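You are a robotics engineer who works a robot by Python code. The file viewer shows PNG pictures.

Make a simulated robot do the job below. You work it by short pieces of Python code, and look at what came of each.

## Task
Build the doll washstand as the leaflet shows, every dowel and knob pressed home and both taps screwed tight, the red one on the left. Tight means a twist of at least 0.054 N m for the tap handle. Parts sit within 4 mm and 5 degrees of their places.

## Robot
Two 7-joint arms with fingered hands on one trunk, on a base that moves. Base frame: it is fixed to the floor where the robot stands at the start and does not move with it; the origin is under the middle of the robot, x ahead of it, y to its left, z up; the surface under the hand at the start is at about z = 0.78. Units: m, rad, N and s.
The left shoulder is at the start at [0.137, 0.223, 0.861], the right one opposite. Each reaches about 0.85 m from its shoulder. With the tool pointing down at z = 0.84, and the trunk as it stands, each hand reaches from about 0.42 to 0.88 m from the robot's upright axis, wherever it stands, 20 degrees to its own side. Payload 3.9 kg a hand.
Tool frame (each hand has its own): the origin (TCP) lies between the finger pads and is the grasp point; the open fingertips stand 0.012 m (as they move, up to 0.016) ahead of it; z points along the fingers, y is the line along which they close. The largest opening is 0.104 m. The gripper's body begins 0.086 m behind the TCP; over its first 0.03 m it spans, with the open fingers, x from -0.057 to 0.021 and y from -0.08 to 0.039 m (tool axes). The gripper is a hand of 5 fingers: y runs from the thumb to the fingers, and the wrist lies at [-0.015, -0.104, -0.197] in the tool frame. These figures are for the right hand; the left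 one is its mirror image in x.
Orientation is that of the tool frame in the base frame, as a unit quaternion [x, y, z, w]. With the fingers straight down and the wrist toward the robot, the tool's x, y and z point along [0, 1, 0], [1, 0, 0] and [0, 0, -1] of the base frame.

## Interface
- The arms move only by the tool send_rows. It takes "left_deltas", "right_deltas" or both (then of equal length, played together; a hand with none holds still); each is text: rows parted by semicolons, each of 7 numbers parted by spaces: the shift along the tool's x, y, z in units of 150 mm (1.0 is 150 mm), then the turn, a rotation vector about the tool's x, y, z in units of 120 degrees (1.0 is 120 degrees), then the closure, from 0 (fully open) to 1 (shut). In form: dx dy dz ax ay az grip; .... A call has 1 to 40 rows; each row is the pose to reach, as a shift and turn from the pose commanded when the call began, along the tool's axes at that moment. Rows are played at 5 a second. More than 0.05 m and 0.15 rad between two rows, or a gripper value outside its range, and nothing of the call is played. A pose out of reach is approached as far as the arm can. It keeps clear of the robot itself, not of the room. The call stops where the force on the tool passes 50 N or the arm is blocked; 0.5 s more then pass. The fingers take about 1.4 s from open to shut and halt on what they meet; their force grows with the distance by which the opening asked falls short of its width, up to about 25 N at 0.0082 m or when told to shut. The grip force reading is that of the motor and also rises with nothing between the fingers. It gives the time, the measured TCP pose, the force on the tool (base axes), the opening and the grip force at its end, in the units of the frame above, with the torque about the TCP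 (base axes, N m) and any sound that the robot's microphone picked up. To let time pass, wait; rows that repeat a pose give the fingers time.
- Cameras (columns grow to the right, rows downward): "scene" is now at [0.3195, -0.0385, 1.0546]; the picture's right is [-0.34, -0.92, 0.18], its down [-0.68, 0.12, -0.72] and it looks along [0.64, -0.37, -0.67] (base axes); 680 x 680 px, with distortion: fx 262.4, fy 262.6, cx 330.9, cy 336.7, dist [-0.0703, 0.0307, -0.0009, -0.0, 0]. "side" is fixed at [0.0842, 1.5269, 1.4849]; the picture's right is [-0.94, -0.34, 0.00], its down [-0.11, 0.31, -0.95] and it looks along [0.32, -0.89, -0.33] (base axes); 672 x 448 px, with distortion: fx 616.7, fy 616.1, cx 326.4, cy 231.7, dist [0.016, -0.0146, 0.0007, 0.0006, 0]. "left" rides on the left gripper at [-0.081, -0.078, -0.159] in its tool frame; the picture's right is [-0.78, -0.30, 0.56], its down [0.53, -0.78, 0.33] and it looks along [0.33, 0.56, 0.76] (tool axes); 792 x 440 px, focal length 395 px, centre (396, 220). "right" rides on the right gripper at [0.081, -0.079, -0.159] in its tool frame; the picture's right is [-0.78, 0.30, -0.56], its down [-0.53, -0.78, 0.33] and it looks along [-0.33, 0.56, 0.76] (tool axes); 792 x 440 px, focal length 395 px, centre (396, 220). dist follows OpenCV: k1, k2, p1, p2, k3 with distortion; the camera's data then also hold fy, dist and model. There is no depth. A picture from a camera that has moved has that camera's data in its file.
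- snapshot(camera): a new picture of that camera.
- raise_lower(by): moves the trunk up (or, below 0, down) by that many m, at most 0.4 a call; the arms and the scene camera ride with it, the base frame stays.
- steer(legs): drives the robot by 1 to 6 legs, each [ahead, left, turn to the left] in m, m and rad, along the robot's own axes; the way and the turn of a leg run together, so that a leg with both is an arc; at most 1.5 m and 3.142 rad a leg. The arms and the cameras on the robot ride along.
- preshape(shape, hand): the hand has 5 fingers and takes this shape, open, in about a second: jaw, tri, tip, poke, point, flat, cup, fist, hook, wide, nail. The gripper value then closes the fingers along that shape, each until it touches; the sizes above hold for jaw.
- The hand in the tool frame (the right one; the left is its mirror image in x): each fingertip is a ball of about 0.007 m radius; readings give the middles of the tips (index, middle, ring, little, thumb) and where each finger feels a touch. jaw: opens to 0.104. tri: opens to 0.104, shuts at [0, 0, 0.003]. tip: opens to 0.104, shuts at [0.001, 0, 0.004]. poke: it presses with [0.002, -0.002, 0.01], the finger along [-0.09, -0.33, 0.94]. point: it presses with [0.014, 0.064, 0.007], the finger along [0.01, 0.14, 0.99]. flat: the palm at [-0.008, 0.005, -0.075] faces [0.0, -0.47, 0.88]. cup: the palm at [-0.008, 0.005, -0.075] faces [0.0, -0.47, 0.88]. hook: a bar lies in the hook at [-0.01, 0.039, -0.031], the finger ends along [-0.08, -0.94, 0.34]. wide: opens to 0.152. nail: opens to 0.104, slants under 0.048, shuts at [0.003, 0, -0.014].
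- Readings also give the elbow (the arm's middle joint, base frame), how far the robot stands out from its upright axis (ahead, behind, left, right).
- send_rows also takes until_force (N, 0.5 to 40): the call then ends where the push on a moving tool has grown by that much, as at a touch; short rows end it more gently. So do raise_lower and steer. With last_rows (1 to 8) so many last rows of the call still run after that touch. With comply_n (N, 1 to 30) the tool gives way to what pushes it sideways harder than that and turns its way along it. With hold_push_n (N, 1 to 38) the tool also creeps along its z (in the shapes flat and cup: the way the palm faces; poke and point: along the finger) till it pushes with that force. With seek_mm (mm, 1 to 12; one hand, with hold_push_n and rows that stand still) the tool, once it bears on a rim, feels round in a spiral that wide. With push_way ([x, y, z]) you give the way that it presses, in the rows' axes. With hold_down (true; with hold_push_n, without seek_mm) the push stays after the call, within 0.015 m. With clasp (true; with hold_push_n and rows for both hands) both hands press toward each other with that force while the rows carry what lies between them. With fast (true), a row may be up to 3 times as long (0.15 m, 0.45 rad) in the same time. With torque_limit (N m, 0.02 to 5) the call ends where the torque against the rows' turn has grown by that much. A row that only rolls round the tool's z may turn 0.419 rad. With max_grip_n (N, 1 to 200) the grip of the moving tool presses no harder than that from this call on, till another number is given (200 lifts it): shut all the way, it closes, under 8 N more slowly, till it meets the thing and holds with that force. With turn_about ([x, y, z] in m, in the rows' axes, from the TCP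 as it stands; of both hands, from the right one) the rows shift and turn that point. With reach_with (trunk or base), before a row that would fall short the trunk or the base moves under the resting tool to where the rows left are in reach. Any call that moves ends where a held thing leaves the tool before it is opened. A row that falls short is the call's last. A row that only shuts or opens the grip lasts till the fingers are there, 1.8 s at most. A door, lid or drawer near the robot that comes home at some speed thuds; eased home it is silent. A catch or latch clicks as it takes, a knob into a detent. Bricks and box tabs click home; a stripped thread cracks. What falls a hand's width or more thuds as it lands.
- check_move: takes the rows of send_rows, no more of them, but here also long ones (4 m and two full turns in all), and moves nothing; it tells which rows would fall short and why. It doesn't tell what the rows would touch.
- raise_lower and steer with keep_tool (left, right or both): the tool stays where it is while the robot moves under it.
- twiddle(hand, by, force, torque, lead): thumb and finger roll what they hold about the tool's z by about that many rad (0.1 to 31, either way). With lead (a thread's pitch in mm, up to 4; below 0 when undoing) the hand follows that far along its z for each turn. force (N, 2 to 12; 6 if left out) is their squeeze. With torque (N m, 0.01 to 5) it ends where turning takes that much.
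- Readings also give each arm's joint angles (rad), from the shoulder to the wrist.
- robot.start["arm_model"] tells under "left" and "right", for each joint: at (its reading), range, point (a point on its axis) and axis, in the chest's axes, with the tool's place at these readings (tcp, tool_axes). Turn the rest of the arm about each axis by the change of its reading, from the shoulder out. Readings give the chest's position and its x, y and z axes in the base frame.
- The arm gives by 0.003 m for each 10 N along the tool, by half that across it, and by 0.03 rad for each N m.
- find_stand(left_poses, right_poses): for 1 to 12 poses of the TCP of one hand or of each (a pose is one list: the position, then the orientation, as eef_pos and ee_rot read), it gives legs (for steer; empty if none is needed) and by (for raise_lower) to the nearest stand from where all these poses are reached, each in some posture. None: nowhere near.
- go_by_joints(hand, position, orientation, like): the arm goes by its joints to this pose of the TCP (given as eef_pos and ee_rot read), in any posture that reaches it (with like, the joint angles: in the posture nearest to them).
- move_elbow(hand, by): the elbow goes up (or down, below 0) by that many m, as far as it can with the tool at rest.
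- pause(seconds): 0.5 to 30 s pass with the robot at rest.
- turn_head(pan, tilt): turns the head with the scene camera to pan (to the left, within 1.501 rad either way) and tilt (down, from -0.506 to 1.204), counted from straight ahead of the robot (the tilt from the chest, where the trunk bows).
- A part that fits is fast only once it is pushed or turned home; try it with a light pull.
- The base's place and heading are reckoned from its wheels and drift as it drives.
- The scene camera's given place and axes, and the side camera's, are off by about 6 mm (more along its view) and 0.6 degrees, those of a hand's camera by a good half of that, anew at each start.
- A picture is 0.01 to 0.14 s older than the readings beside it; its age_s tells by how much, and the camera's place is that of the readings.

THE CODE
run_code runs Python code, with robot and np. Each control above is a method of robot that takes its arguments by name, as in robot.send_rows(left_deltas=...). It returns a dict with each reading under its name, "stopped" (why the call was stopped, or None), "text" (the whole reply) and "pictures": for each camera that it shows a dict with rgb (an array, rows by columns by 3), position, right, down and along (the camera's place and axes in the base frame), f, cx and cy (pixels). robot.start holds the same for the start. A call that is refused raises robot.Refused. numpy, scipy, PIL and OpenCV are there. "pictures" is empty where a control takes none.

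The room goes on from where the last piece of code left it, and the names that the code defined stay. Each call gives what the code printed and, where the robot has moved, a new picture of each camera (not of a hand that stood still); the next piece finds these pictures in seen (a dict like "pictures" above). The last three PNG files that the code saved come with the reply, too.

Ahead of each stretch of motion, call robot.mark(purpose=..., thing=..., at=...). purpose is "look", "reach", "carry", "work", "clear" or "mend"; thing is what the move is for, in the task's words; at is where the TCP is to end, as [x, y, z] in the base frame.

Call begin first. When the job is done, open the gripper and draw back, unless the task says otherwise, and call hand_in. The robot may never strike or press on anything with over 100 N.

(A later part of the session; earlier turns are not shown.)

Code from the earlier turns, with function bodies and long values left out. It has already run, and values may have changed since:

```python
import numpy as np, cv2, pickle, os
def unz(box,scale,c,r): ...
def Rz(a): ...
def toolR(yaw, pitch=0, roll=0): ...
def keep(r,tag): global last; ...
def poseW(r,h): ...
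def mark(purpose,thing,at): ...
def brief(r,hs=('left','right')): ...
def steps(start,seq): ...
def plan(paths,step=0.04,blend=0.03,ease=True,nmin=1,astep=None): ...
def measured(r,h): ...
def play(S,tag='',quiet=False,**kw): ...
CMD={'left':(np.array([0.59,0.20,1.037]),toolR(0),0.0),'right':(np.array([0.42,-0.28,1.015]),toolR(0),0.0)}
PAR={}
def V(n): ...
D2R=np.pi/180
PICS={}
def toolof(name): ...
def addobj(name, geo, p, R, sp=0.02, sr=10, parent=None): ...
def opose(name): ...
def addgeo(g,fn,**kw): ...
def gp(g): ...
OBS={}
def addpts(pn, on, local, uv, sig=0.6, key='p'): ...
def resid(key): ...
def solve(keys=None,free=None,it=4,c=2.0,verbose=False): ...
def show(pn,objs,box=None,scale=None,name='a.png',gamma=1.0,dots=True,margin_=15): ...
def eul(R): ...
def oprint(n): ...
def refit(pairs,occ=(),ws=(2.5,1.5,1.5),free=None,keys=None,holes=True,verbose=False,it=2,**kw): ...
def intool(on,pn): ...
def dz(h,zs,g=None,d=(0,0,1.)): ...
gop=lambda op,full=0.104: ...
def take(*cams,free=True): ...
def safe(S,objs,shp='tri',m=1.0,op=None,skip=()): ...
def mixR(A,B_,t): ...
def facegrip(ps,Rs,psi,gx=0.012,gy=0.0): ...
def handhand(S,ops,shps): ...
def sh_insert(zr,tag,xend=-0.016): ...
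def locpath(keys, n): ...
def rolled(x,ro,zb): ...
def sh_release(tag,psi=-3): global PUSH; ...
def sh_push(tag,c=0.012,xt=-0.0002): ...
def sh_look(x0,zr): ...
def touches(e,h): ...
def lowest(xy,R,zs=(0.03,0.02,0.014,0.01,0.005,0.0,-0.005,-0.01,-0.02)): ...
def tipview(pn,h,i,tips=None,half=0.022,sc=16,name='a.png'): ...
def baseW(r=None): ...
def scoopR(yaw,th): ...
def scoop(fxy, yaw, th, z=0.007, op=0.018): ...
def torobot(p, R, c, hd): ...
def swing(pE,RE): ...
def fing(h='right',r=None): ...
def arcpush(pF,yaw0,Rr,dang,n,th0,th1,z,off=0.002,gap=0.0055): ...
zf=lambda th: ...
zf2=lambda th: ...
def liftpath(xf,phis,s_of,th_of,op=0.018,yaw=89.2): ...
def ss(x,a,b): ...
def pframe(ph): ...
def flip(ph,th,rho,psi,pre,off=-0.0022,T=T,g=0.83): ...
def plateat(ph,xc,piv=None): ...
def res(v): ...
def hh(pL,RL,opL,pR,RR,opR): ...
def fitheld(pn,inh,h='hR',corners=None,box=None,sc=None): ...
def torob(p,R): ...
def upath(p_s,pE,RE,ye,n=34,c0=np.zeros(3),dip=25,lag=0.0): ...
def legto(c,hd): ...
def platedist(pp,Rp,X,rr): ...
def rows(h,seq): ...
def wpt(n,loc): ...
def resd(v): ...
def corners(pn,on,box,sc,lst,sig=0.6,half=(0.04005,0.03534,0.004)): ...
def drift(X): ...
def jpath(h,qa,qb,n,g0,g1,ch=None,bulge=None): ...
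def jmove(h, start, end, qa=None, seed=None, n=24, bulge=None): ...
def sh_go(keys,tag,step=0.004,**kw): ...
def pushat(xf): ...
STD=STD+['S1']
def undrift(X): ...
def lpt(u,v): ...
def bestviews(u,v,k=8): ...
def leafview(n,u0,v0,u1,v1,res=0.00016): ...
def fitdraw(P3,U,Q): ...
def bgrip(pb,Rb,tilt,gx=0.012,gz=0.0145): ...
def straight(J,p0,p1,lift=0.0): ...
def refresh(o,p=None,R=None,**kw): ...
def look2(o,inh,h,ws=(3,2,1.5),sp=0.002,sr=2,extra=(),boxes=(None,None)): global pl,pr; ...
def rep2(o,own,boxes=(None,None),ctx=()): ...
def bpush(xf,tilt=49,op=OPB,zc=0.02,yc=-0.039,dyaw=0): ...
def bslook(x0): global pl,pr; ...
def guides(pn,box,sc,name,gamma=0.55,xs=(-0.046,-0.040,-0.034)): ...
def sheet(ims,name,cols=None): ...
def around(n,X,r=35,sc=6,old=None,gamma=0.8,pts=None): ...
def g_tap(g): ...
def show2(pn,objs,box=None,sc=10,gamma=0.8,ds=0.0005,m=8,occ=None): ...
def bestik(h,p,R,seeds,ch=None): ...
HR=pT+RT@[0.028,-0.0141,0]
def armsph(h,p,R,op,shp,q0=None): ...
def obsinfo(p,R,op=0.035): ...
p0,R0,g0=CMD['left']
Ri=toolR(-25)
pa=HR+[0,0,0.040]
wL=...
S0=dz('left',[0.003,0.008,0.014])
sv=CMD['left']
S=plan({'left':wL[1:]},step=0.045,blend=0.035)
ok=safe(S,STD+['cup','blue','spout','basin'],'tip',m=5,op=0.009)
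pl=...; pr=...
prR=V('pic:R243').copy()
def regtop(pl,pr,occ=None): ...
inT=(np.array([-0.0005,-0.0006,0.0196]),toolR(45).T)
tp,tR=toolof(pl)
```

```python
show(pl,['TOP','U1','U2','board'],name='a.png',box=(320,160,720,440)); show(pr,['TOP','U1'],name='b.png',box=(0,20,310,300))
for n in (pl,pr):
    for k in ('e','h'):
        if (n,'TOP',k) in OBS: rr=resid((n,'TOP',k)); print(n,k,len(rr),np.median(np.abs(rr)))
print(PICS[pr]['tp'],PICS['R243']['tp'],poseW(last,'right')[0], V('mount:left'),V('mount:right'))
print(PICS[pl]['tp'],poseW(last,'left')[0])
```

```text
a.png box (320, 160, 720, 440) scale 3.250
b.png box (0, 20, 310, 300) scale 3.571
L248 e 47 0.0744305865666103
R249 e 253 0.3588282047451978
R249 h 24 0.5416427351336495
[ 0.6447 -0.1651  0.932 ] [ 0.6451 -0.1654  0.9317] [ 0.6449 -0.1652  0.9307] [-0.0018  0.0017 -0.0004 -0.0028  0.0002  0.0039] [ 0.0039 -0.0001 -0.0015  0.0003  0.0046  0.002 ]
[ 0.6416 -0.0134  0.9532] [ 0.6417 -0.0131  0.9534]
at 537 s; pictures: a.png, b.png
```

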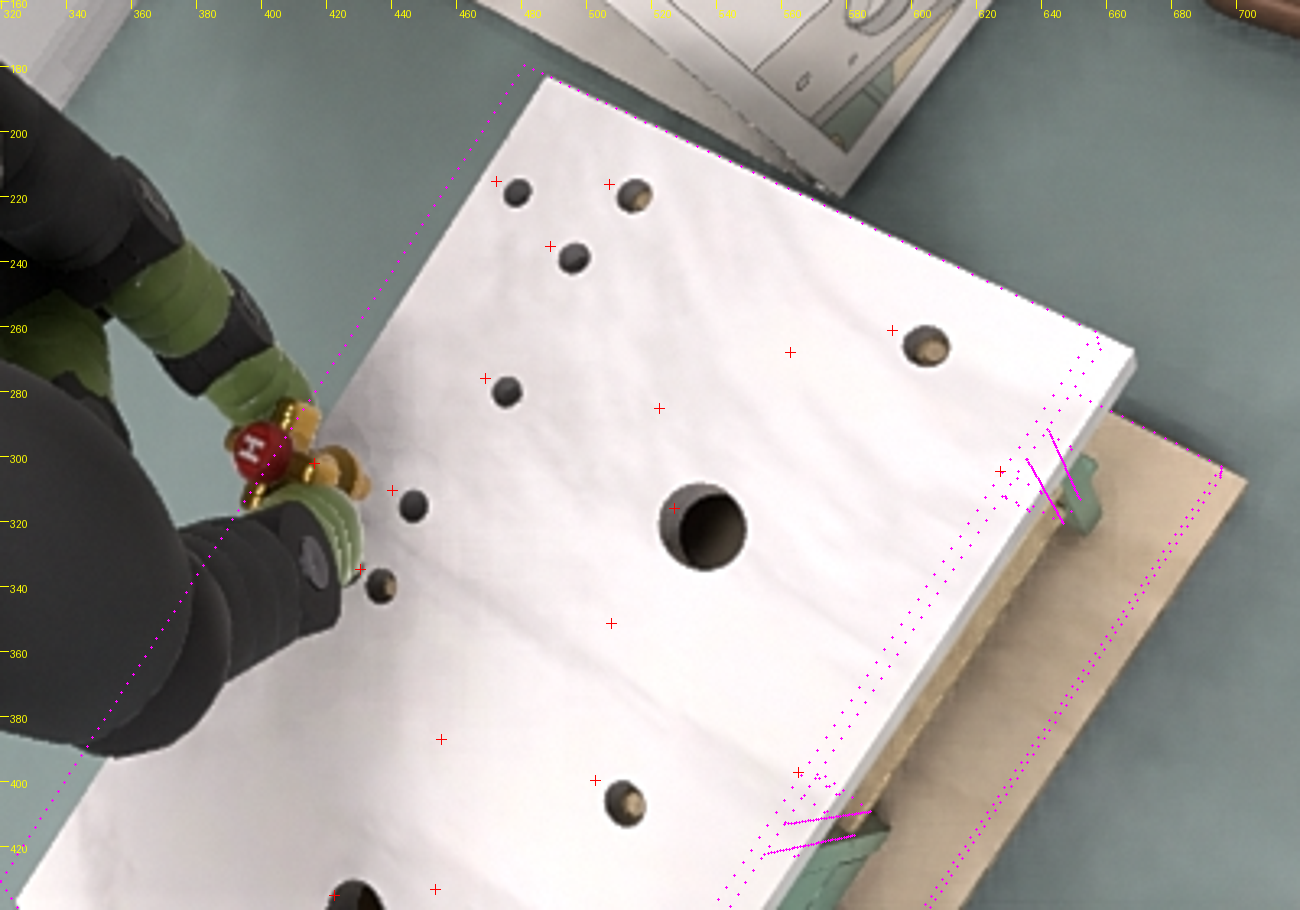

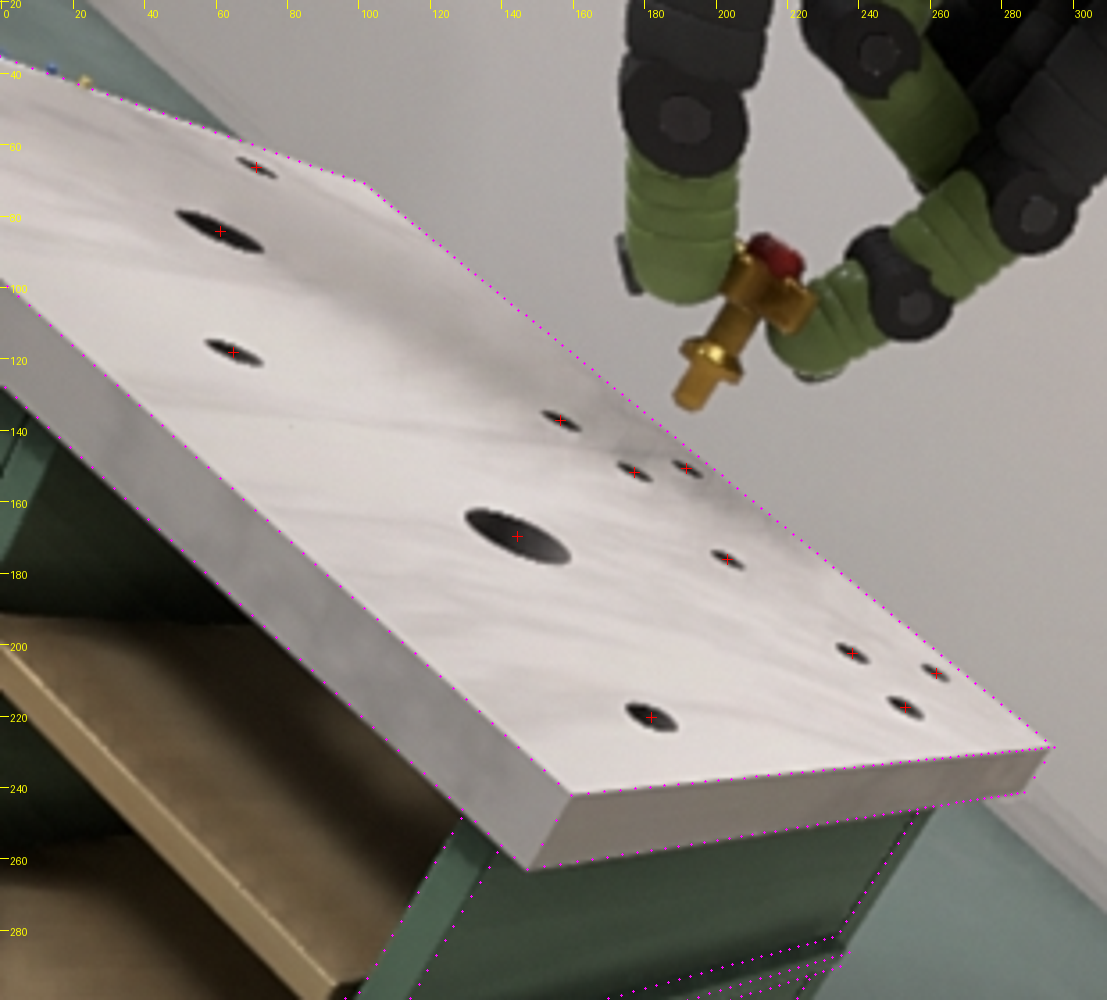

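```python
print(V('pic:L239'),V('pic:L237'))
def regtop(pl,pr,occ=None,seedL=None,wide=False):
    P=[n for n in (pl,pr) if n]
    for n in P:
        s=prR if n[0]=='R' else (plL if seedL is None else seedL)
        PAR['pic:'+n]['v'][:]=s; PAR['pic:'+n]['m'][:3]=s[:3]; PAR['pic:'+n]['s'][:3]=0.0015
    refit([(n,'TOP') for n in P],occ=occ or STD,free=['pic:'+n for n in P],ws=((7,5) if wide else ())+(4,2.5,1.5,1.5))
    print([np.round(np.r_[V('pic:'+n)[:3]*1000,V('pic:'+n)[3:]/D2R],2) for n in P],[(n,k,len(resid((n,'TOP',k))),round(float(np.median(np.abs(resid((n,'TOP',k))))),2)) for n in P for k in 'eh' if (n,'TOP',k) in OBS])
plL=np.array([0.004,0.001,0,0,0,0.]); regtop(pl,pr,wide=True); plL=V('pic:'+pl).copy(); prR=V('pic:'+pr).copy()
tp,tR=toolof(pl); refresh('T1',tp+tR@inT[0],tR@inT[1],sp=0.0015,sr=4)
def g_tap(g):
    L,w,z1,z2=g['L']/2,g['w']/2,g['z1'],g['z2']; rc=g['rc']
    return dict(lathe=[[(g['rp']-0.0004,-g['lp']),(g['rp'],-g['lp']+0.0005),(g['rp'],0),(g['rk'],0),(g['rk'],g['hk']),(g['rs'],g['hk2']),(g['rs'],z1)],[(rc,z2),(rc,z2+0.001),(rc*0.75,g['zc'])]],noring=(1,),
                boxes=[((-L,-w,z1),(L,w,z2)),((-w,-L,z1),(w,L,z2))])
for k in [k for k in OBS if k[1] in('tr0','TR','TB')]: OBS.pop(k)
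addgeo('tap',g_tap,rp=(2.3,0.3),lp=(6.5,1),rk=(5,0.4),hk=(1.2,0.5),hk2=(3,0.7),rs=(2.7,0.4),z1=(12.5,1),z2=(19.5,1),L=(16.7,0.5),w=(3.6,0.4),zc=(22.5,1),rc=(4.3,0.3))
refit([(n,'T1') for n in (pl,pr)],occ=['T1'],ws=(3,2,1.5),free=['obj:T1'],spacing=1.5)
refit([(n,'T1') for n in (pl,pr)],occ=['T1'],ws=(2,1.5,1.2),free=['obj:T1','geo:tap'],spacing=1.5,verbose=True); print(gp('tap'))
oprint('T1'); i_=intool('T1',pl); print(i_[0]*1000,eul(i_[1]@inT[1].T))
sheet([show2(pl,['T1'],m=15,sc=10),show2(pr,['T1'],m=15,sc=10)],'a.png'); show(pl,['TOP','U1','U2','board'],name='b.png',box=(320,160,720,440))
```

```text
[ 0.0012  0.0018 -0.0003 -0.0018  0.0015  0.0008] [ 0.0008  0.0016 -0.0002 -0.0007  0.0012  0.0024]
[array([ 3.95,  1.5 ,  0.17,  0.01, -0.12, -0.01]), array([ 1.5 , -0.12, -0.4 , -0.03, -0.17,  0.03])] [('L248', 'e', 181, 0.15), ('L248', 'h', 18, 0.81), ('R249', 'e', 253, 0.36), ('R249', 'h', 24, 0.55)]
('L248', 'T1', 'e') 62 med 0.44 px, >1px: 1
('R249', 'T1', 'e') 61 med 0.33 px, >1px: 1
{'rp': 2.4, 'lp': 7.31, 'rk': 5.14, 'hk': 0.94, 'hk2': 2.33, 'rs': 2.96, 'z1': 11.91, 'z2': 19.24, 'L': 16.57, 'w': 3.22, 'zc': 22.51, 'rc': 3.97}
T1 [644.8 -12.4 933.9] rpy [ -2.27  -1.8  -76.2 ] sd [0.18 0.16 0.16] [0.67 0.87 1.36]
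[-0.7412 -0.4591 19.3936] [ 0.38 -3.12  6.17]
b.png box (320, 160, 720, 440) scale 3.250
at 537 s; pictures: a.png, b.png
```

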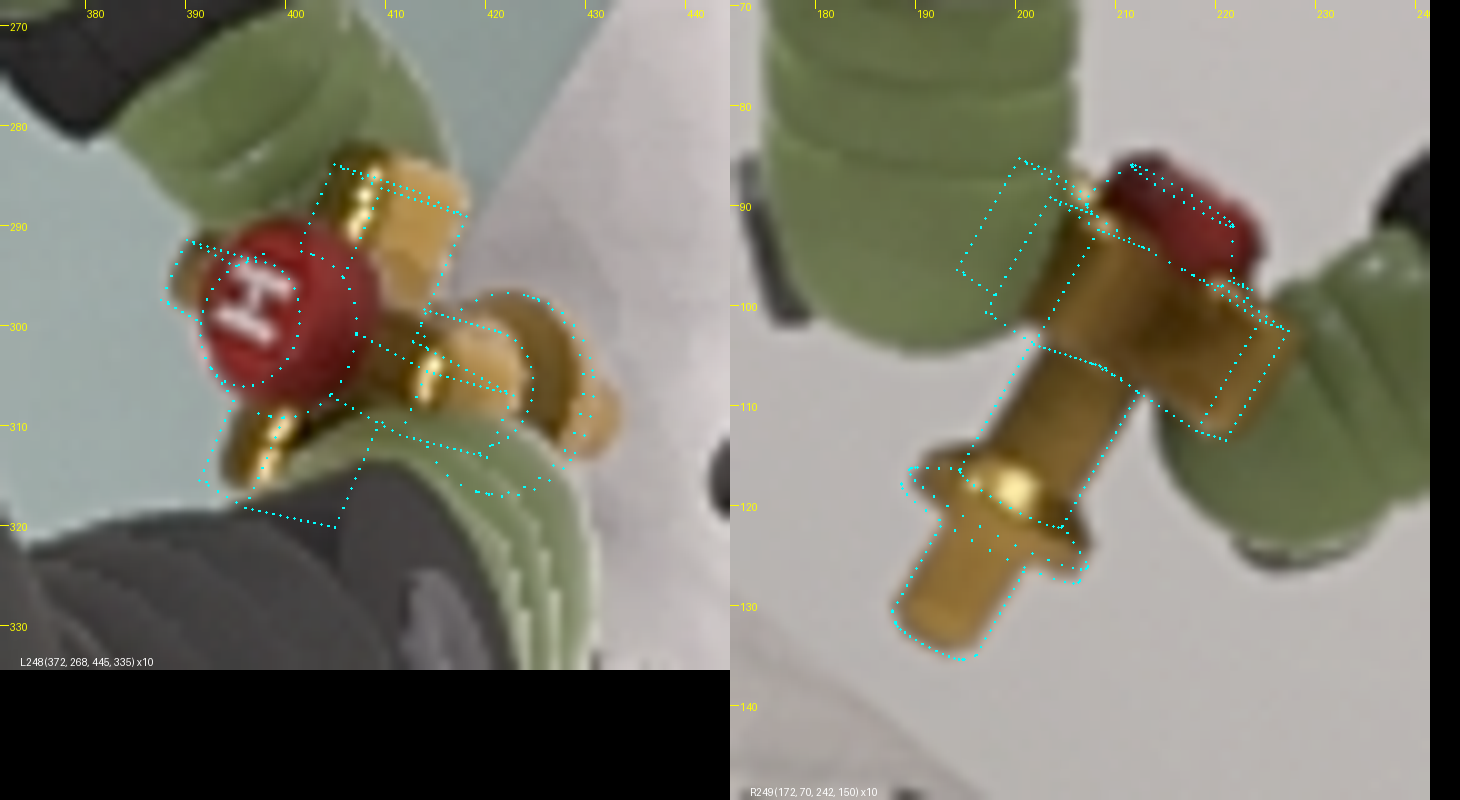

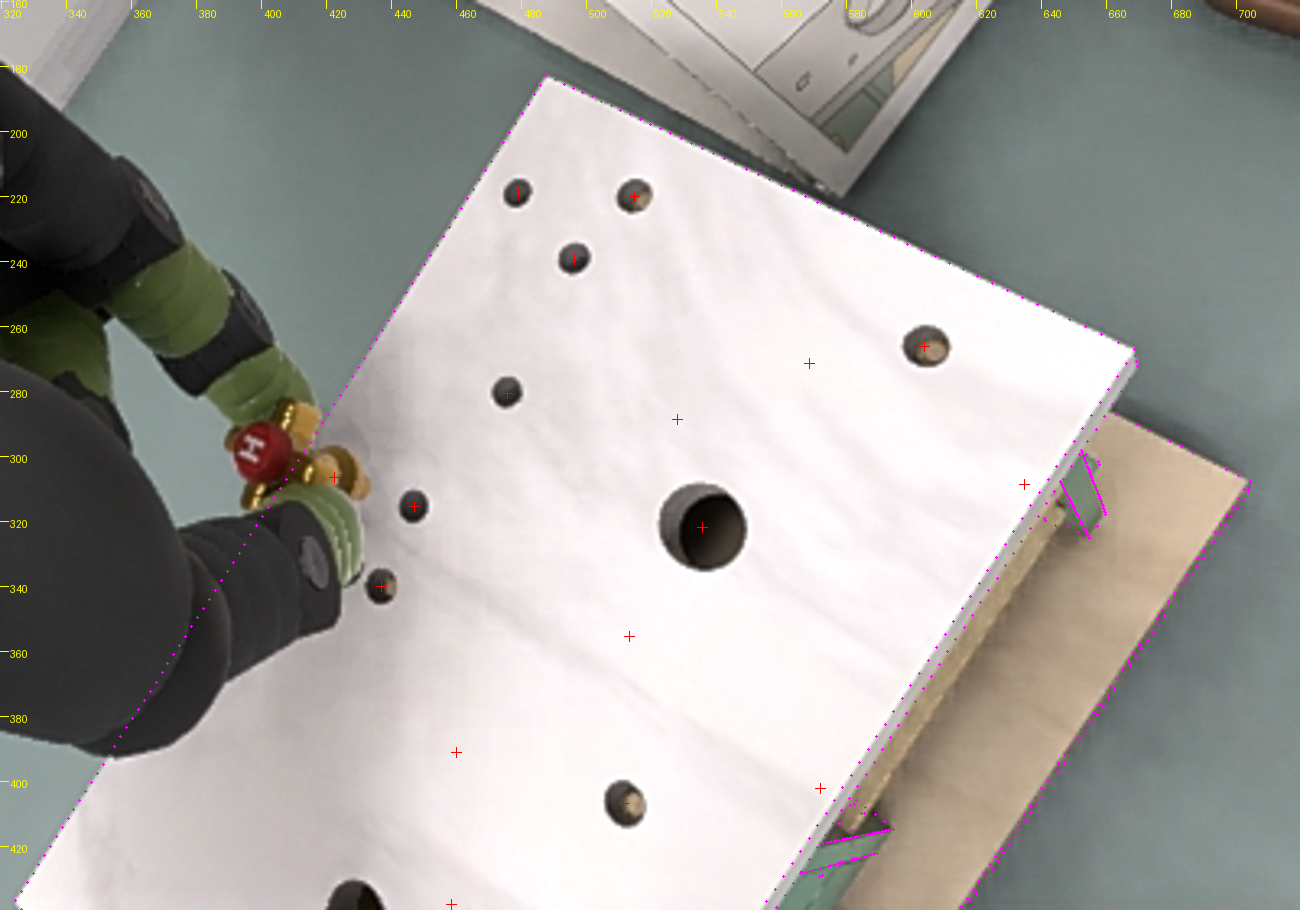

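```python
addgeo('tap',g_tap,rp=(2.25,0.15),lp=(7,0.7),rk=(4.8,0.3),hk=(1.2,0.5),hk2=(3,0.7),rs=(2.8,0.3),z1=(12.3,0.7),z2=(19.4,0.7),L=(16.5,0.4),w=(3.4,0.3),zc=(23,0.7),rc=(4.3,0.2))
refresh('T1',tp+tR@inT[0],tR@inT[1],sp=0.0015,sr=3)
loc=lambda g:[(0,0,-g['lp']),(0,0,0.0003),(0,0,g['zc'])]
addpts(pl,'T1',loc,[unz((372,268),10,*q) for q in ((583,417),(503,383),(255,305))],0.4)
addpts(pr,'T1',loc,[unz((172,70),10,*q) for q in ((200,636),(272,516),(472,190))],0.4)
solve([(pl,'T1','p'),(pr,'T1','p')],['obj:T1','geo:tap'],verbose=True); oprint('T1')
refit([(n,'T1') for n in (pl,pr)],occ=['T1'],ws=(1.2,1.0),free=['obj:T1','geo:tap'],spacing=1.5,verbose=True); print(gp('tap'))
oprint('T1'); i_=intool('T1',pl); print(i_[0]*1000,eul(i_[1]@inT[1].T))
sheet([show2(pl,['T1'],m=10,sc=12),show2(pr,['T1'],m=10,sc=12)],'a.png')
```

```text
('L248', 'T1', 'p') 6 med 0.02 px, >1px: 0
('R249', 'T1', 'p') 6 med 0.07 px, >1px: 0
T1 [644.7 -12.6 934.7] rpy [ -1.15   0.45 -70.05] sd [0.17 0.14 0.22] [0.53 0.65 3.  ]
('L248', 'T1', 'p') 6 med 0.31 px, >1px: 0
('R249', 'T1', 'p') 6 med 0.16 px, >1px: 0
('L248', 'T1', 'e') 70 med 0.23 px, >1px: 0
('R249', 'T1', 'e') 84 med 0.19 px, >1px: 1
{'rp': 2.39, 'lp': 7.74, 'rk': 4.94, 'hk': 1.72, 'hk2': 3.85, 'rs': 3.0, 'z1': 12.19, 'z2': 19.72, 'L': 16.12, 'w': 3.17, 'zc': 23.04, 'rc': 4.66}
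T1 [644.6 -12.6 934.5] rpy [ -0.92   1.06 -67.9 ] sd [0.11 0.09 0.11] [0.31 0.42 0.88]
[-1.0523 -0.5233 18.7837] [ 1.49 -0.13 -2.16]
at 537 s; pictures: a.png
```

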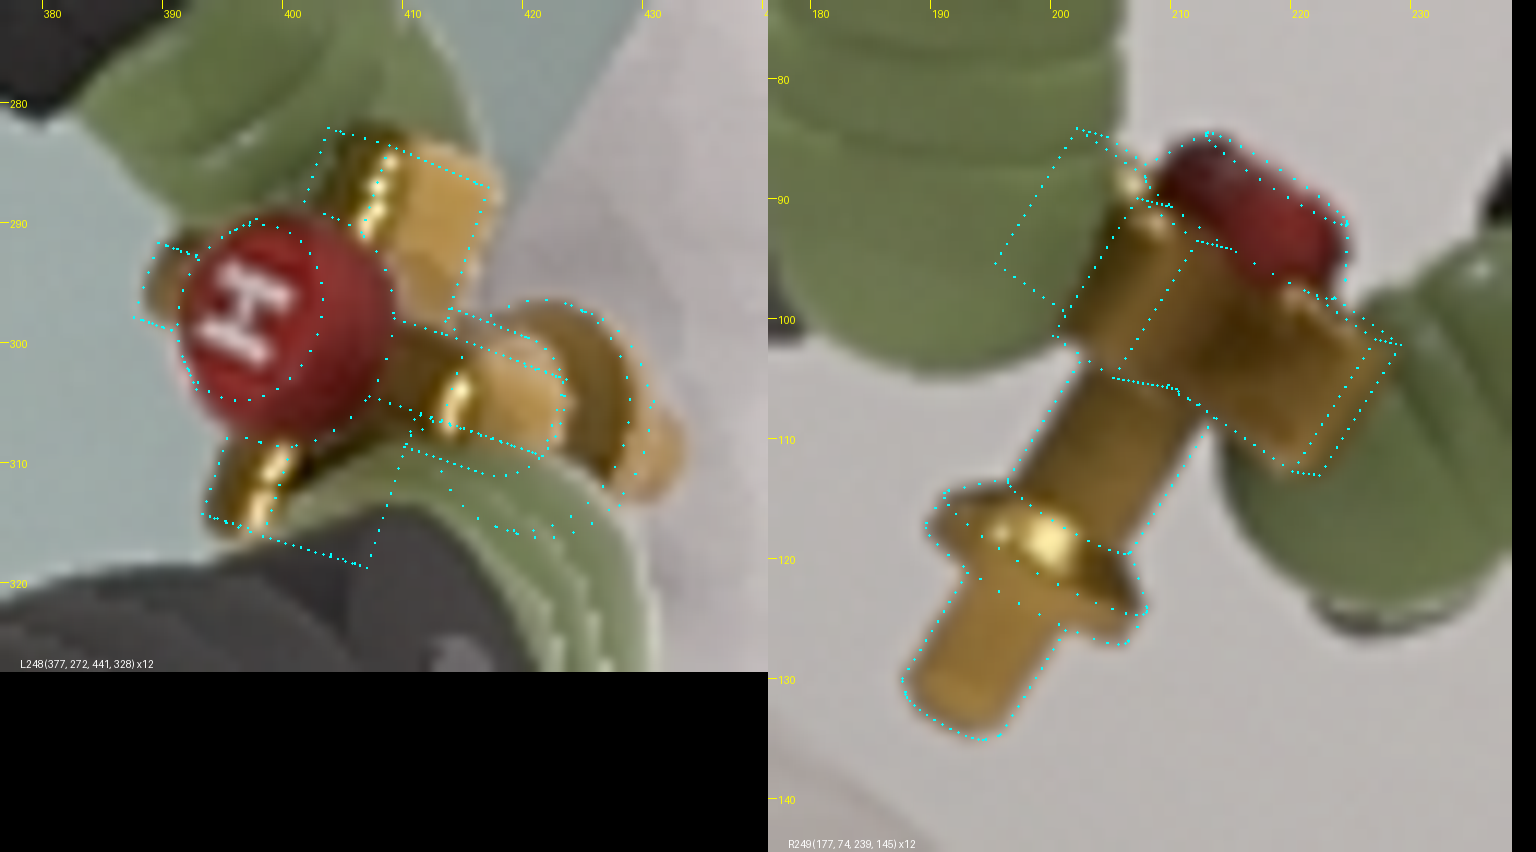

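```python
PAR['geo:tap']['m']=V('geo:tap').copy(); LP=0.0077
def tip(o,lp=LP): p,R=opose(o); return p-R[:,2]*lp
def relook(o,inh,ws=(2,1.5,1.2),sp=0.0008,sr=1.5,occ=(),sc=10,wide=False,m=14):
    global pl,pr,plL,prR
    pl,pr=take('left','right'); regtop(pl,pr,occ=STD+list(occ),wide=wide); plL=V('pic:'+pl).copy(); prR=V('pic:'+pr).copy()
    if inh is not None:
        tp,tR=toolof(pl); refresh(o,tp+tR@inh[0],tR@inh[1],sp=sp,sr=sr)
    if ws: refit([(n,o) for n in (pl,pr)],occ=[o,'TOP']+list(occ),ws=ws,free=['obj:'+o],spacing=1.5)
    oprint(o); sheet([show2(n,[o],m=m,sc=sc,occ=[o,'TOP']) for n in (pl,pr)],'a.png'); return intool(o,pl)
inT1=intool('T1',pl); d=HR+[0,0,0.002]-tip('T1'); print(d)
p0,R0,g0=CMD['left']
r=play({'left':[(p0+[d[0]*0.7,d[1]*0.7,d[2]*0.45],R0,1.0),(p0+[d[0],d[1],d[2]*0.85],R0,1.0),(p0+d,R0,1.0)]},'over red hole')
inT1=relook('T1',inT1); print('tip-hole',(tip('T1')-HR)*1000)
```

```text
[-0.0033 -0.0012 -0.0111]
t=538.5 stopped=None
  left [ 0.6385 -0.0156  0.9425] yaw -25.11 z [ 0.0016  0.0042 -1.    ] F [-0.3 -0.6 -0.3] M [-0.05  0.02  0.04] open 0.0086 gf 6.0 
     q [1.443, 0.11, -0.845, 1.344, 0.749, -1.567, 0.447] elb [0.387 0.249 0.987]
  | left_touch: [[-0.0007, 0.0065, 0.004], -, -, -, [0.0001, -0.0085, 0.0034]]
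  | left joints allow a turn about the tool's z of: [1.396, -1.571]
  meas-cmd left [ 1.7 -0.7 -0.2] [ 0.24 -0.09 -0.11]
[array([ 3.43,  1.61,  0.06,  0.01, -0.13, -0.07]), array([ 1.37, -0.26, -0.3 , -0.04, -0.16,  0.01])] [('L250', 'e', 185, 0.17), ('L250', 'h', 14, 0.83), ('R251', 'e', 252, 0.39), ('R251', 'h', 20, 0.38)]
T1 [639.8 -14.3 923.8] rpy [ -1.52   0.91 -68.49] sd [0.14 0.11 0.07] [0.34 0.38 0.68]
tip-hole [-1.5231 -0.535   2.2669]
at 538 s; pictures: scene, left, side, a.png
```

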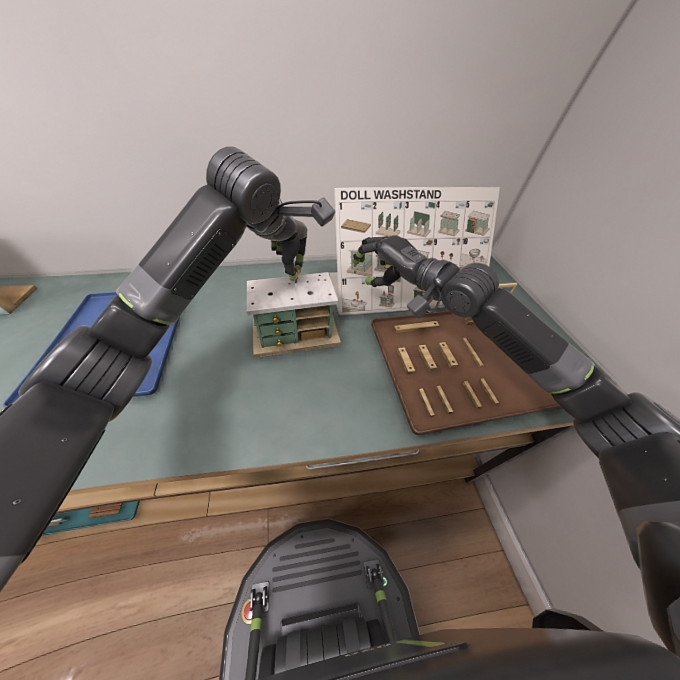

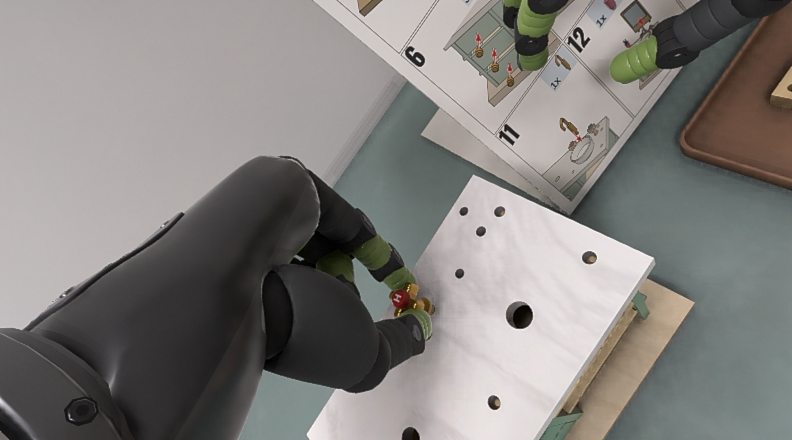

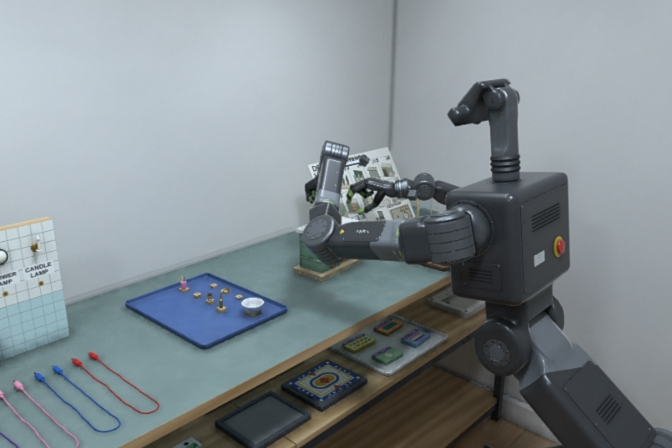

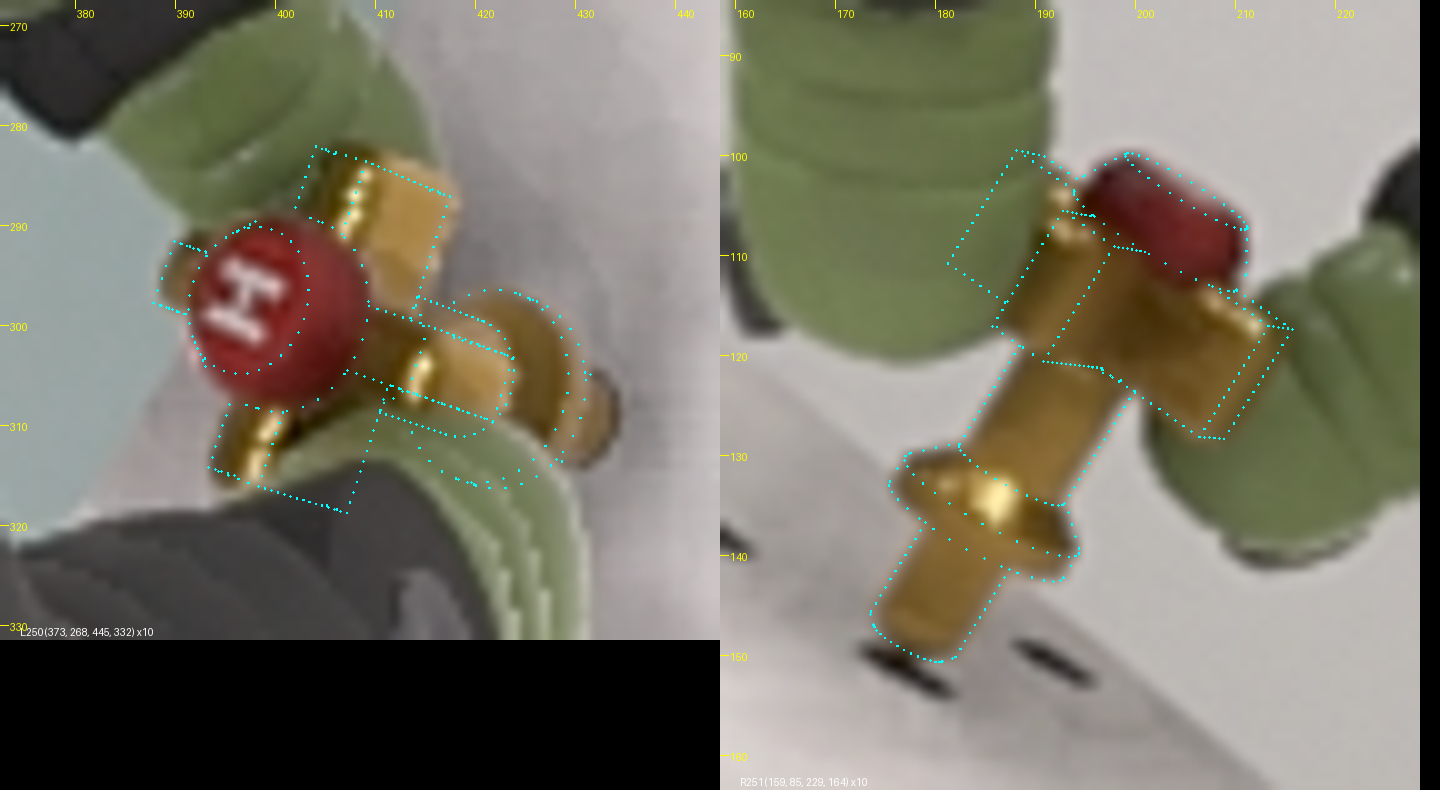

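```python
inT1=relook('T1',inT1); d=HR-tip('T1'); print('hole-tip',d*1000)
p0,R0,g0=CMD['left']; dd=np.array([d[0],d[1],0])
if np.linalg.norm(dd)<0.0025:
    seq=[(p0+dd+[0,0,-0.0005],R0,1.0),(p0+dd+[0,0,-0.0015],R0,1.0)]+[(p0+dd+[0,0,z],R0,1.0) for z in (-0.003,-0.005,-0.007,-0.009)]
    r=play({'left':seq},'red pin in',until_force=2.5); fing('left')
    inT1=relook('T1',inT1); print('tip-hole',(tip('T1')-HR)*1000, inT1[0]*1000)
```

```text
[array([ 3.42,  1.61,  0.06,  0.01, -0.13, -0.07]), array([ 1.36, -0.27, -0.29, -0.05, -0.16,  0.01])] [('L252', 'e', 185, 0.16), ('L252', 'h', 14, 0.86), ('R253', 'e', 253, 0.38), ('R253', 'h', 20, 0.37)]
T1 [639.8 -14.4 923.8] rpy [ -1.77   0.84 -68.55] sd [0.14 0.12 0.07] [0.34 0.39 0.66]
hole-tip [ 1.6129  0.6078 -2.2829]
t=540.2 stopped=stopped in row 6 (left hand): the force on the tool changed by as much as was asked; the commanded pose now lies on the row's line, as far along as the tool got
  left [ 0.6389 -0.0152  0.9375] yaw -25.11 z [ 0.0016  0.0042 -1.    ] F [-0.5  0.   1.4] M [ 0.01 -0.01 -0.03] open 0.0045 gf 5.4 
     q [1.436, 0.11, -0.845, 1.337, 0.745, -1.557, 0.44] elb [0.388 0.249 0.983]
  | left_touch: [[-0.0009, 0.006, 0.004], -, -, -, [-0.0008, -0.0091, 0.0032]]
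  | left joints allow a turn about the tool's z of: [1.222, -1.571]
  | stopped in row 6 (left hand): the force on the tool changed by as much as was asked; the commanded pose now lies on the row's line, as far along as the tool got
  meas-cmd left [0. 0. 0.] [0. 0. 0.]
   i [647.  -19.9 933.6] tool [-0.9  9.4  3.9] touch-mid W [-3.1  1.4 -0.1]
   m [640.2  -6.9 994.8] tool [  8.3  -2.3 -57.3] touch-mid W None
   t [626.4 -10.5 934. ] tool [ -1.1 -13.2   3.5] touch-mid W [ 3.8 -1.5  0.3]
[array([ 3.45,  2.29,  0.22, -0.03, -0.11, -0.01]), array([ 1.43, -0.07, -0.45, -0.04, -0.17,  0.02])] [('L254', 'e', 189, 0.19), ('L254', 'h', 14, 0.83), ('R255', 'e', 246, 0.39), ('R255', 'h', 20, 0.35)]
T1 [641.1 -13.7 918.5] rpy [ -3.35   0.72 -68.15] sd [0.16 0.13 0.08] [0.39 0.48 0.76]
tip-hole [-0.5051 -0.0508 -2.9595] [-1.7318 -1.1516 19.2413]
at 540 s; pictures: scene, left, side, a.png
```

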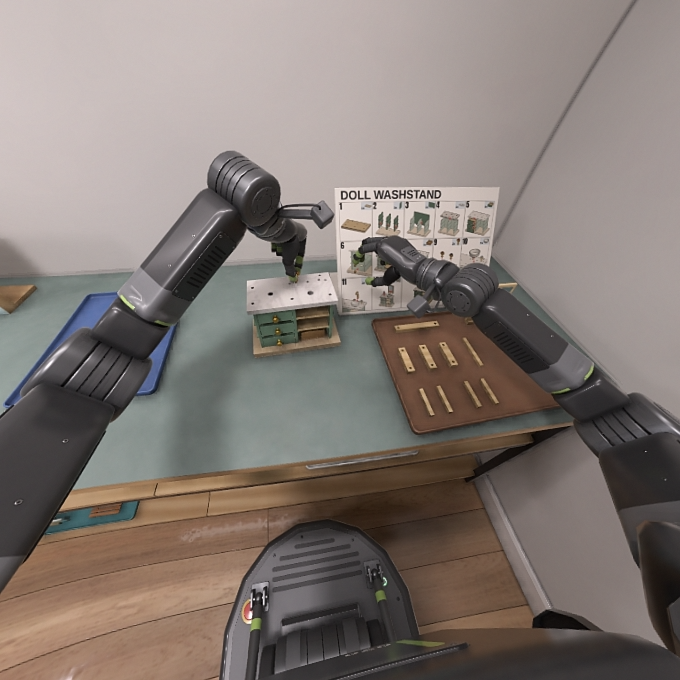

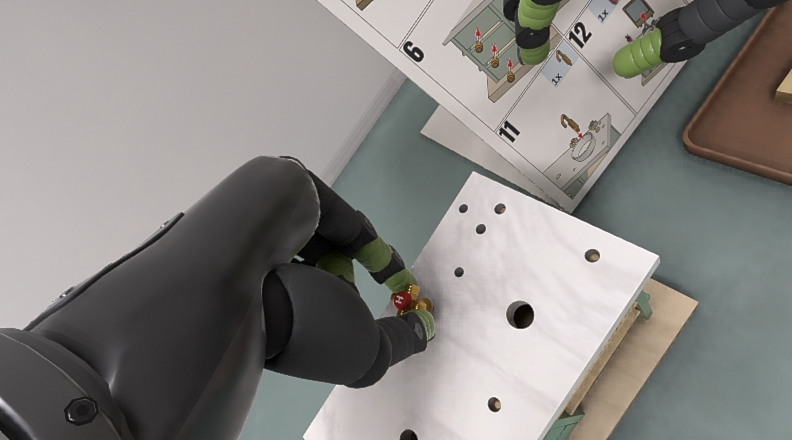

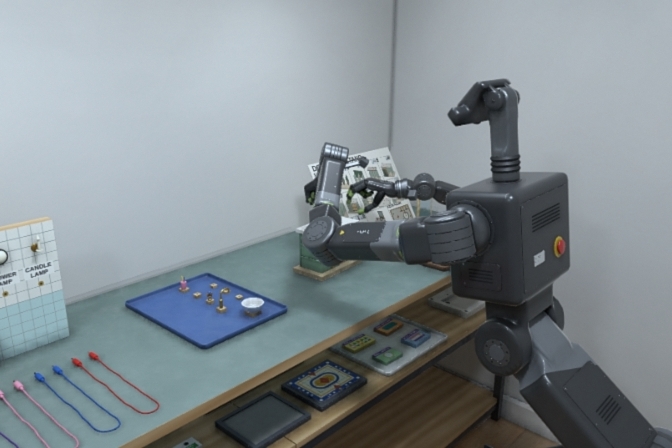

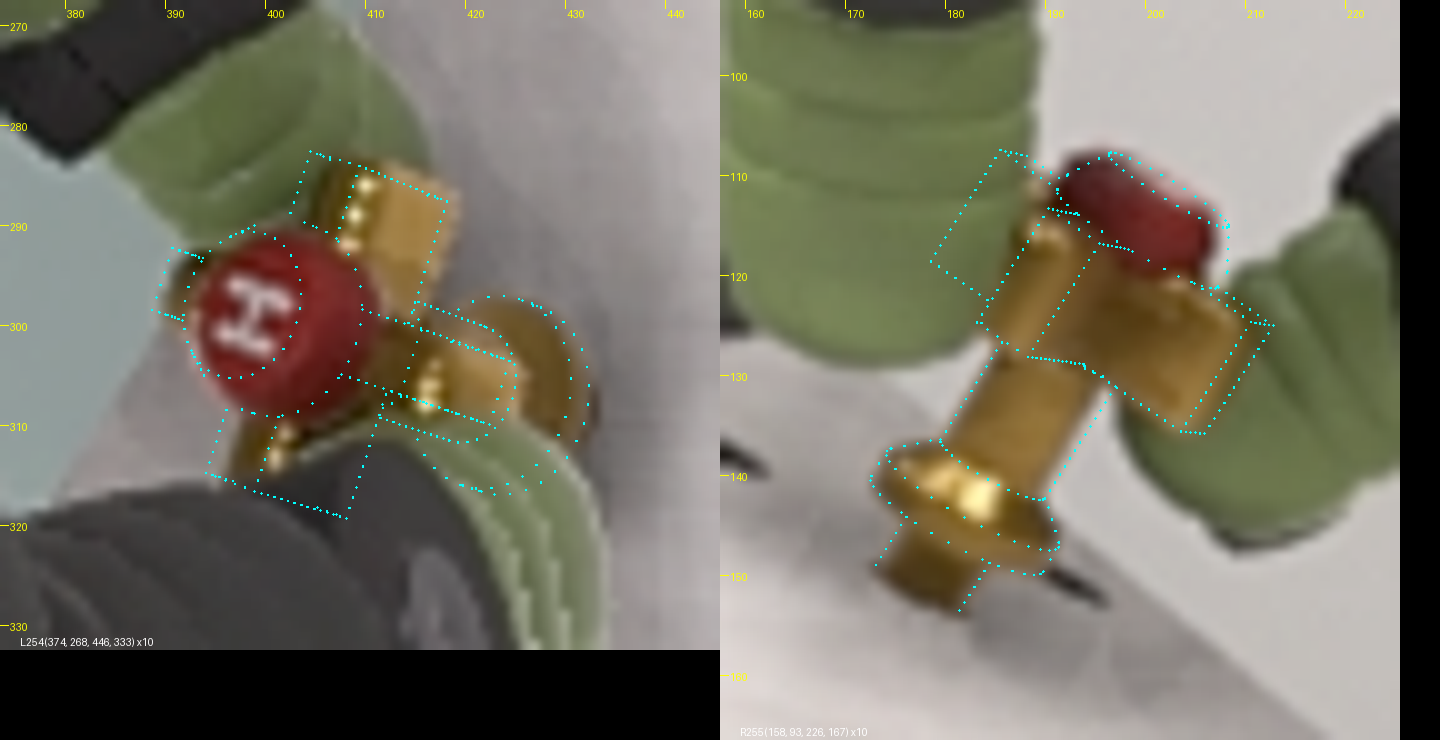

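```python
mark('work','red tap',HR+[0,0,0.0195])
def twid(by,lead,torque=0.07,force=6):
    kw={} if lead is None else dict(lead=lead)
    r=robot.twiddle(hand='left',by=by,force=force,torque=torque,**kw); keep(r,'twiddle'); brief(r,['left'])
    p,R=measured(r,'left'); CMD['left']=(p,R,gop(r['left_opening'])); print(r['left_fingertips']); return r
z0=opose('T1')[0][2]; r=twid(6.28,1.5)
refresh('T1',HR+[0,0,z0-HR[2]-0.0015],Rz(-68),sp=[0.0003,0.0003,0.002],sr=[1,1,30]); relook('T1',None,ws=None)
```

```text
t=564.6 stopped=None
  left [ 0.6397 -0.0132  0.936 ] yaw -25.11 z [ 0.0016  0.0042 -1.    ] F [ 1.  -0.  -0.2] M [-0.02 -0.05 -0.02] open 0.0131 gf 0.1 
     q [1.433, 0.11, -0.846, 1.339, 0.744, -1.555, 0.442] elb [0.386 0.249 0.985]
  | fingers rolled: 6.336
  | strokes: 12
[[-0.0006, 0.0139, 0.0049], [0.0078, -0.0029, -0.0501], [0.0253, -0.0064, -0.0586], [0.0353, -0.0083, -0.0636], [-0.0022, -0.0171, 0.0024]]
[array([ 3.41,  0.48,  0.88, -0.02, -0.11, -0.02]), array([ 1.38, -0.14, -0.29, -0.04, -0.18,  0.03])] [('L256', 'e', 187, 0.2), ('L256', 'h', 14, 0.83), ('R257', 'e', 245, 0.39), ('R257', 'h', 20, 0.41)]
T1 [641.1 -13.7 917. ] rpy [  0.   0. -68.] sd [0.16 0.13 0.08] [0.39 0.48 0.76]
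at 565 s; pictures: scene, left, side, a.png
```

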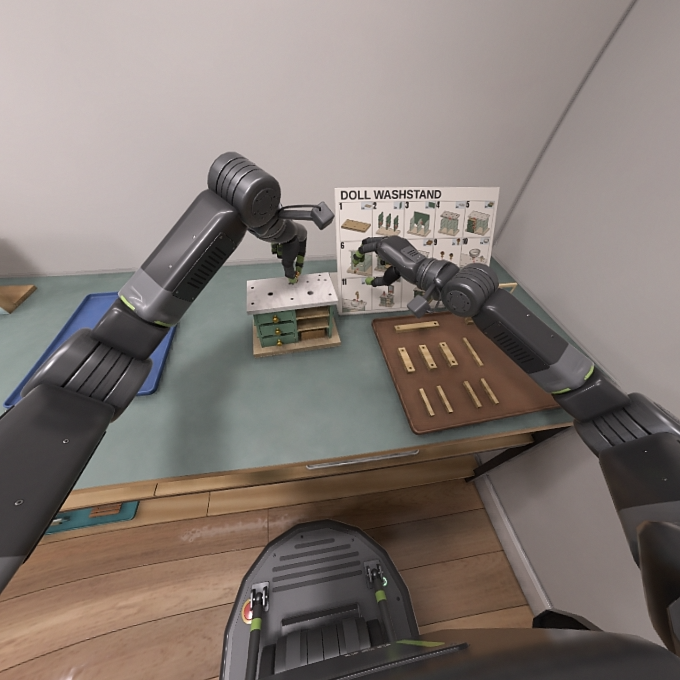

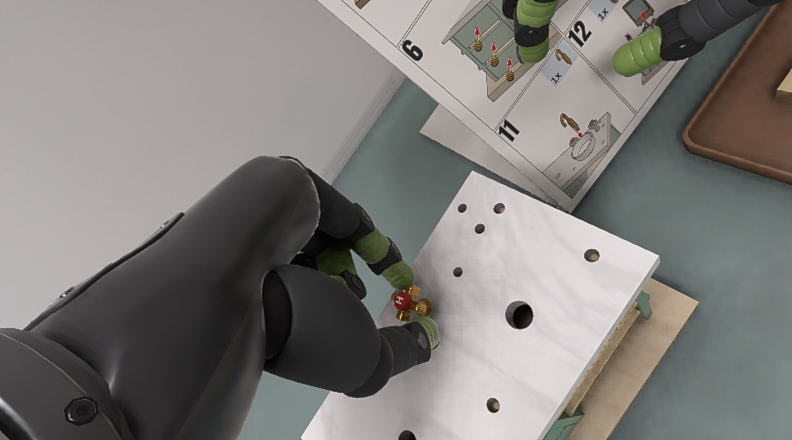

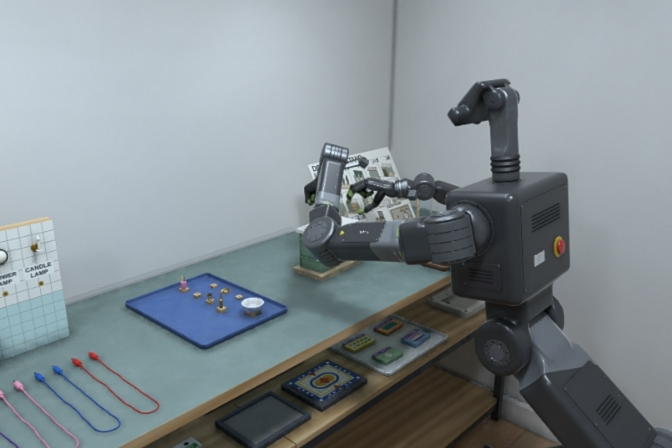

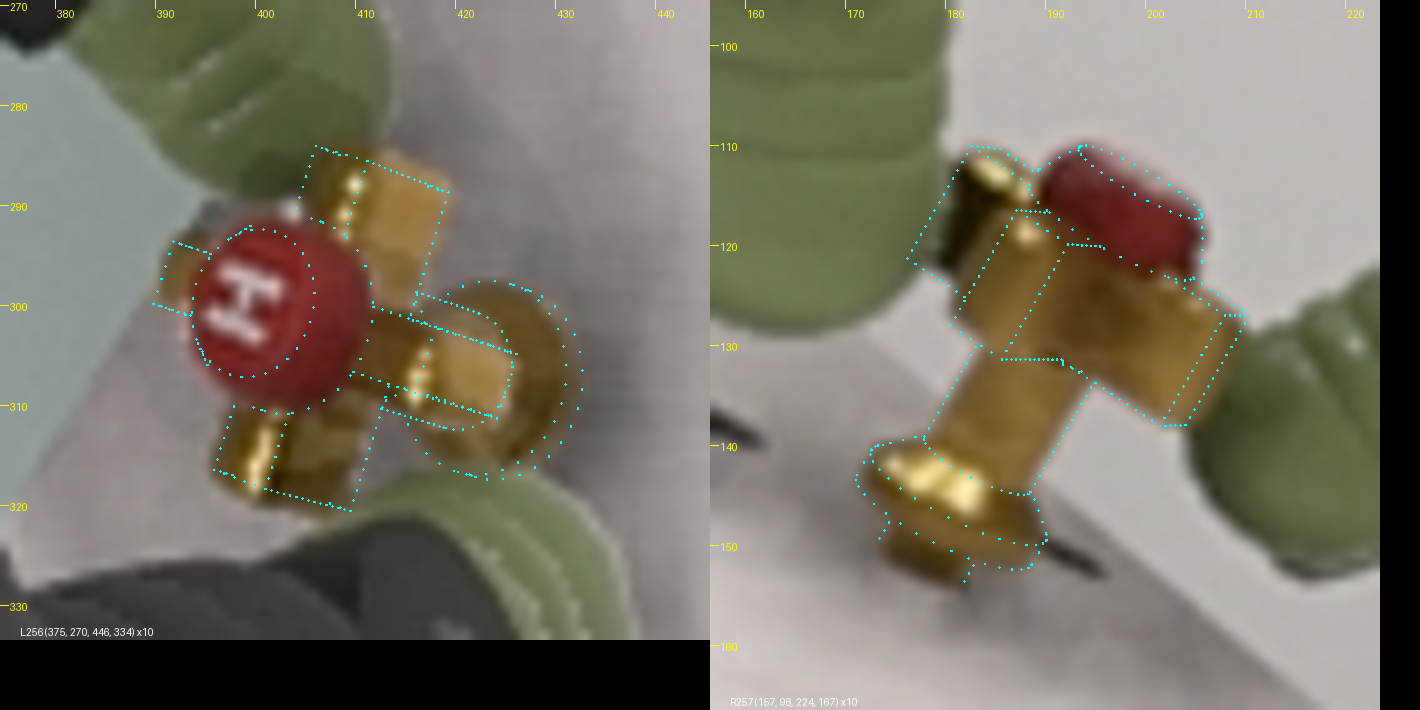

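```python
def tapfit(o,H,z,yaw,sz=0.001,sy=10):
    refresh(o,H+[0,0,z],Rz(yaw),sp=[0.0003,0.0003,sz],sr=[0.5,0.5,sy])
    refit([(n,o) for n in (pl,pr)],occ=[o,'TOP'],ws=(2,1.5,1.2),free=['obj:'+o],spacing=1.5)
    p,R=opose(o); print(o,'over hole',np.round((p-H)*1000,2),eul(R),'in tool',np.round(intool(o,pl)[0]*1000,2)); sheet([show2(n,[o],m=14,sc=10,occ=[o,'TOP']) for n in (pl,pr)],'a.png')
tapfit('T1',HR,0.0032,-68); print(r['text'])
```

```text
T1 over hole [0.06 0.08 3.34] [ -0.13   0.85 -68.34] in tool [-1.54 -1.32 19.27]
clock: 564.6
left_eef_pos: [0.7047, -0.1204, 0.936]
left_ee_rot: [0.929, 0.371, 0.002, -0.001]
left_contact_force: [0.9, -0.4, -0.2]
left_moment: [-0.04, -0.04, -0.02]
left_opening: 0.0131
left_grasp_force: 0.1
left_shape: tip
left_fingertips: [[-0.0006, 0.0139, 0.0049], [0.0078, -0.0029, -0.0501], [0.0253, -0.0064, -0.0586], [0.0353, -0.0083, -0.0636], [-0.0022, -0.0171, 0.0024]]
left_joint angles: [1.433, 0.11, -0.846, 1.339, 0.744, -1.555, 0.442]
left_elbow: [0.5637, 0.2161, 0.985]
right_eef_pos: [0.6542, -0.2638, 0.9308]
right_ee_rot: [0.589, 0.715, 0.303, 0.224]
right_contact_force: [0.4, -0.3, -0.1]
right_moment: [0.0, 0.0, 0.01]
right_opening: 0.0345
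right_grasp_force: 0.1
right_shape: tri
right_fingertips: [[0.0093, 0.0241, 0.0043], [-0.0092, 0.024, 0.0041], [-0.025, -0.0069, -0.0556], [-0.0354, -0.0076, -0.0628], [-0.0002, -0.0252, 0.0027]]
right_joint angles: [0.927, 0.874, -0.689, 1.826, 0.969, -0.463, 0.204]
right_elbow: [0.1613, -0.3891, 0.9183]
trunk travel left (down, up): [-0.187, 0.205]
robot x, y, heading: [0.1309, 0.1273, -0.372]
stands out: [0.675, 0.419, 0.319, 0.548]
chest position: [0.1452, 0.1163, 1.0687]
chest axes: [[0.9205, -0.36, -0.1523], [0.3644, 0.9312, 0.0014], [0.1413, -0.0567, 0.9883]]
head pan, tilt: [-0.148, 0.7]
fingers rolled: 6.336
strokes: 12
at 565 s; pictures: a.png
```

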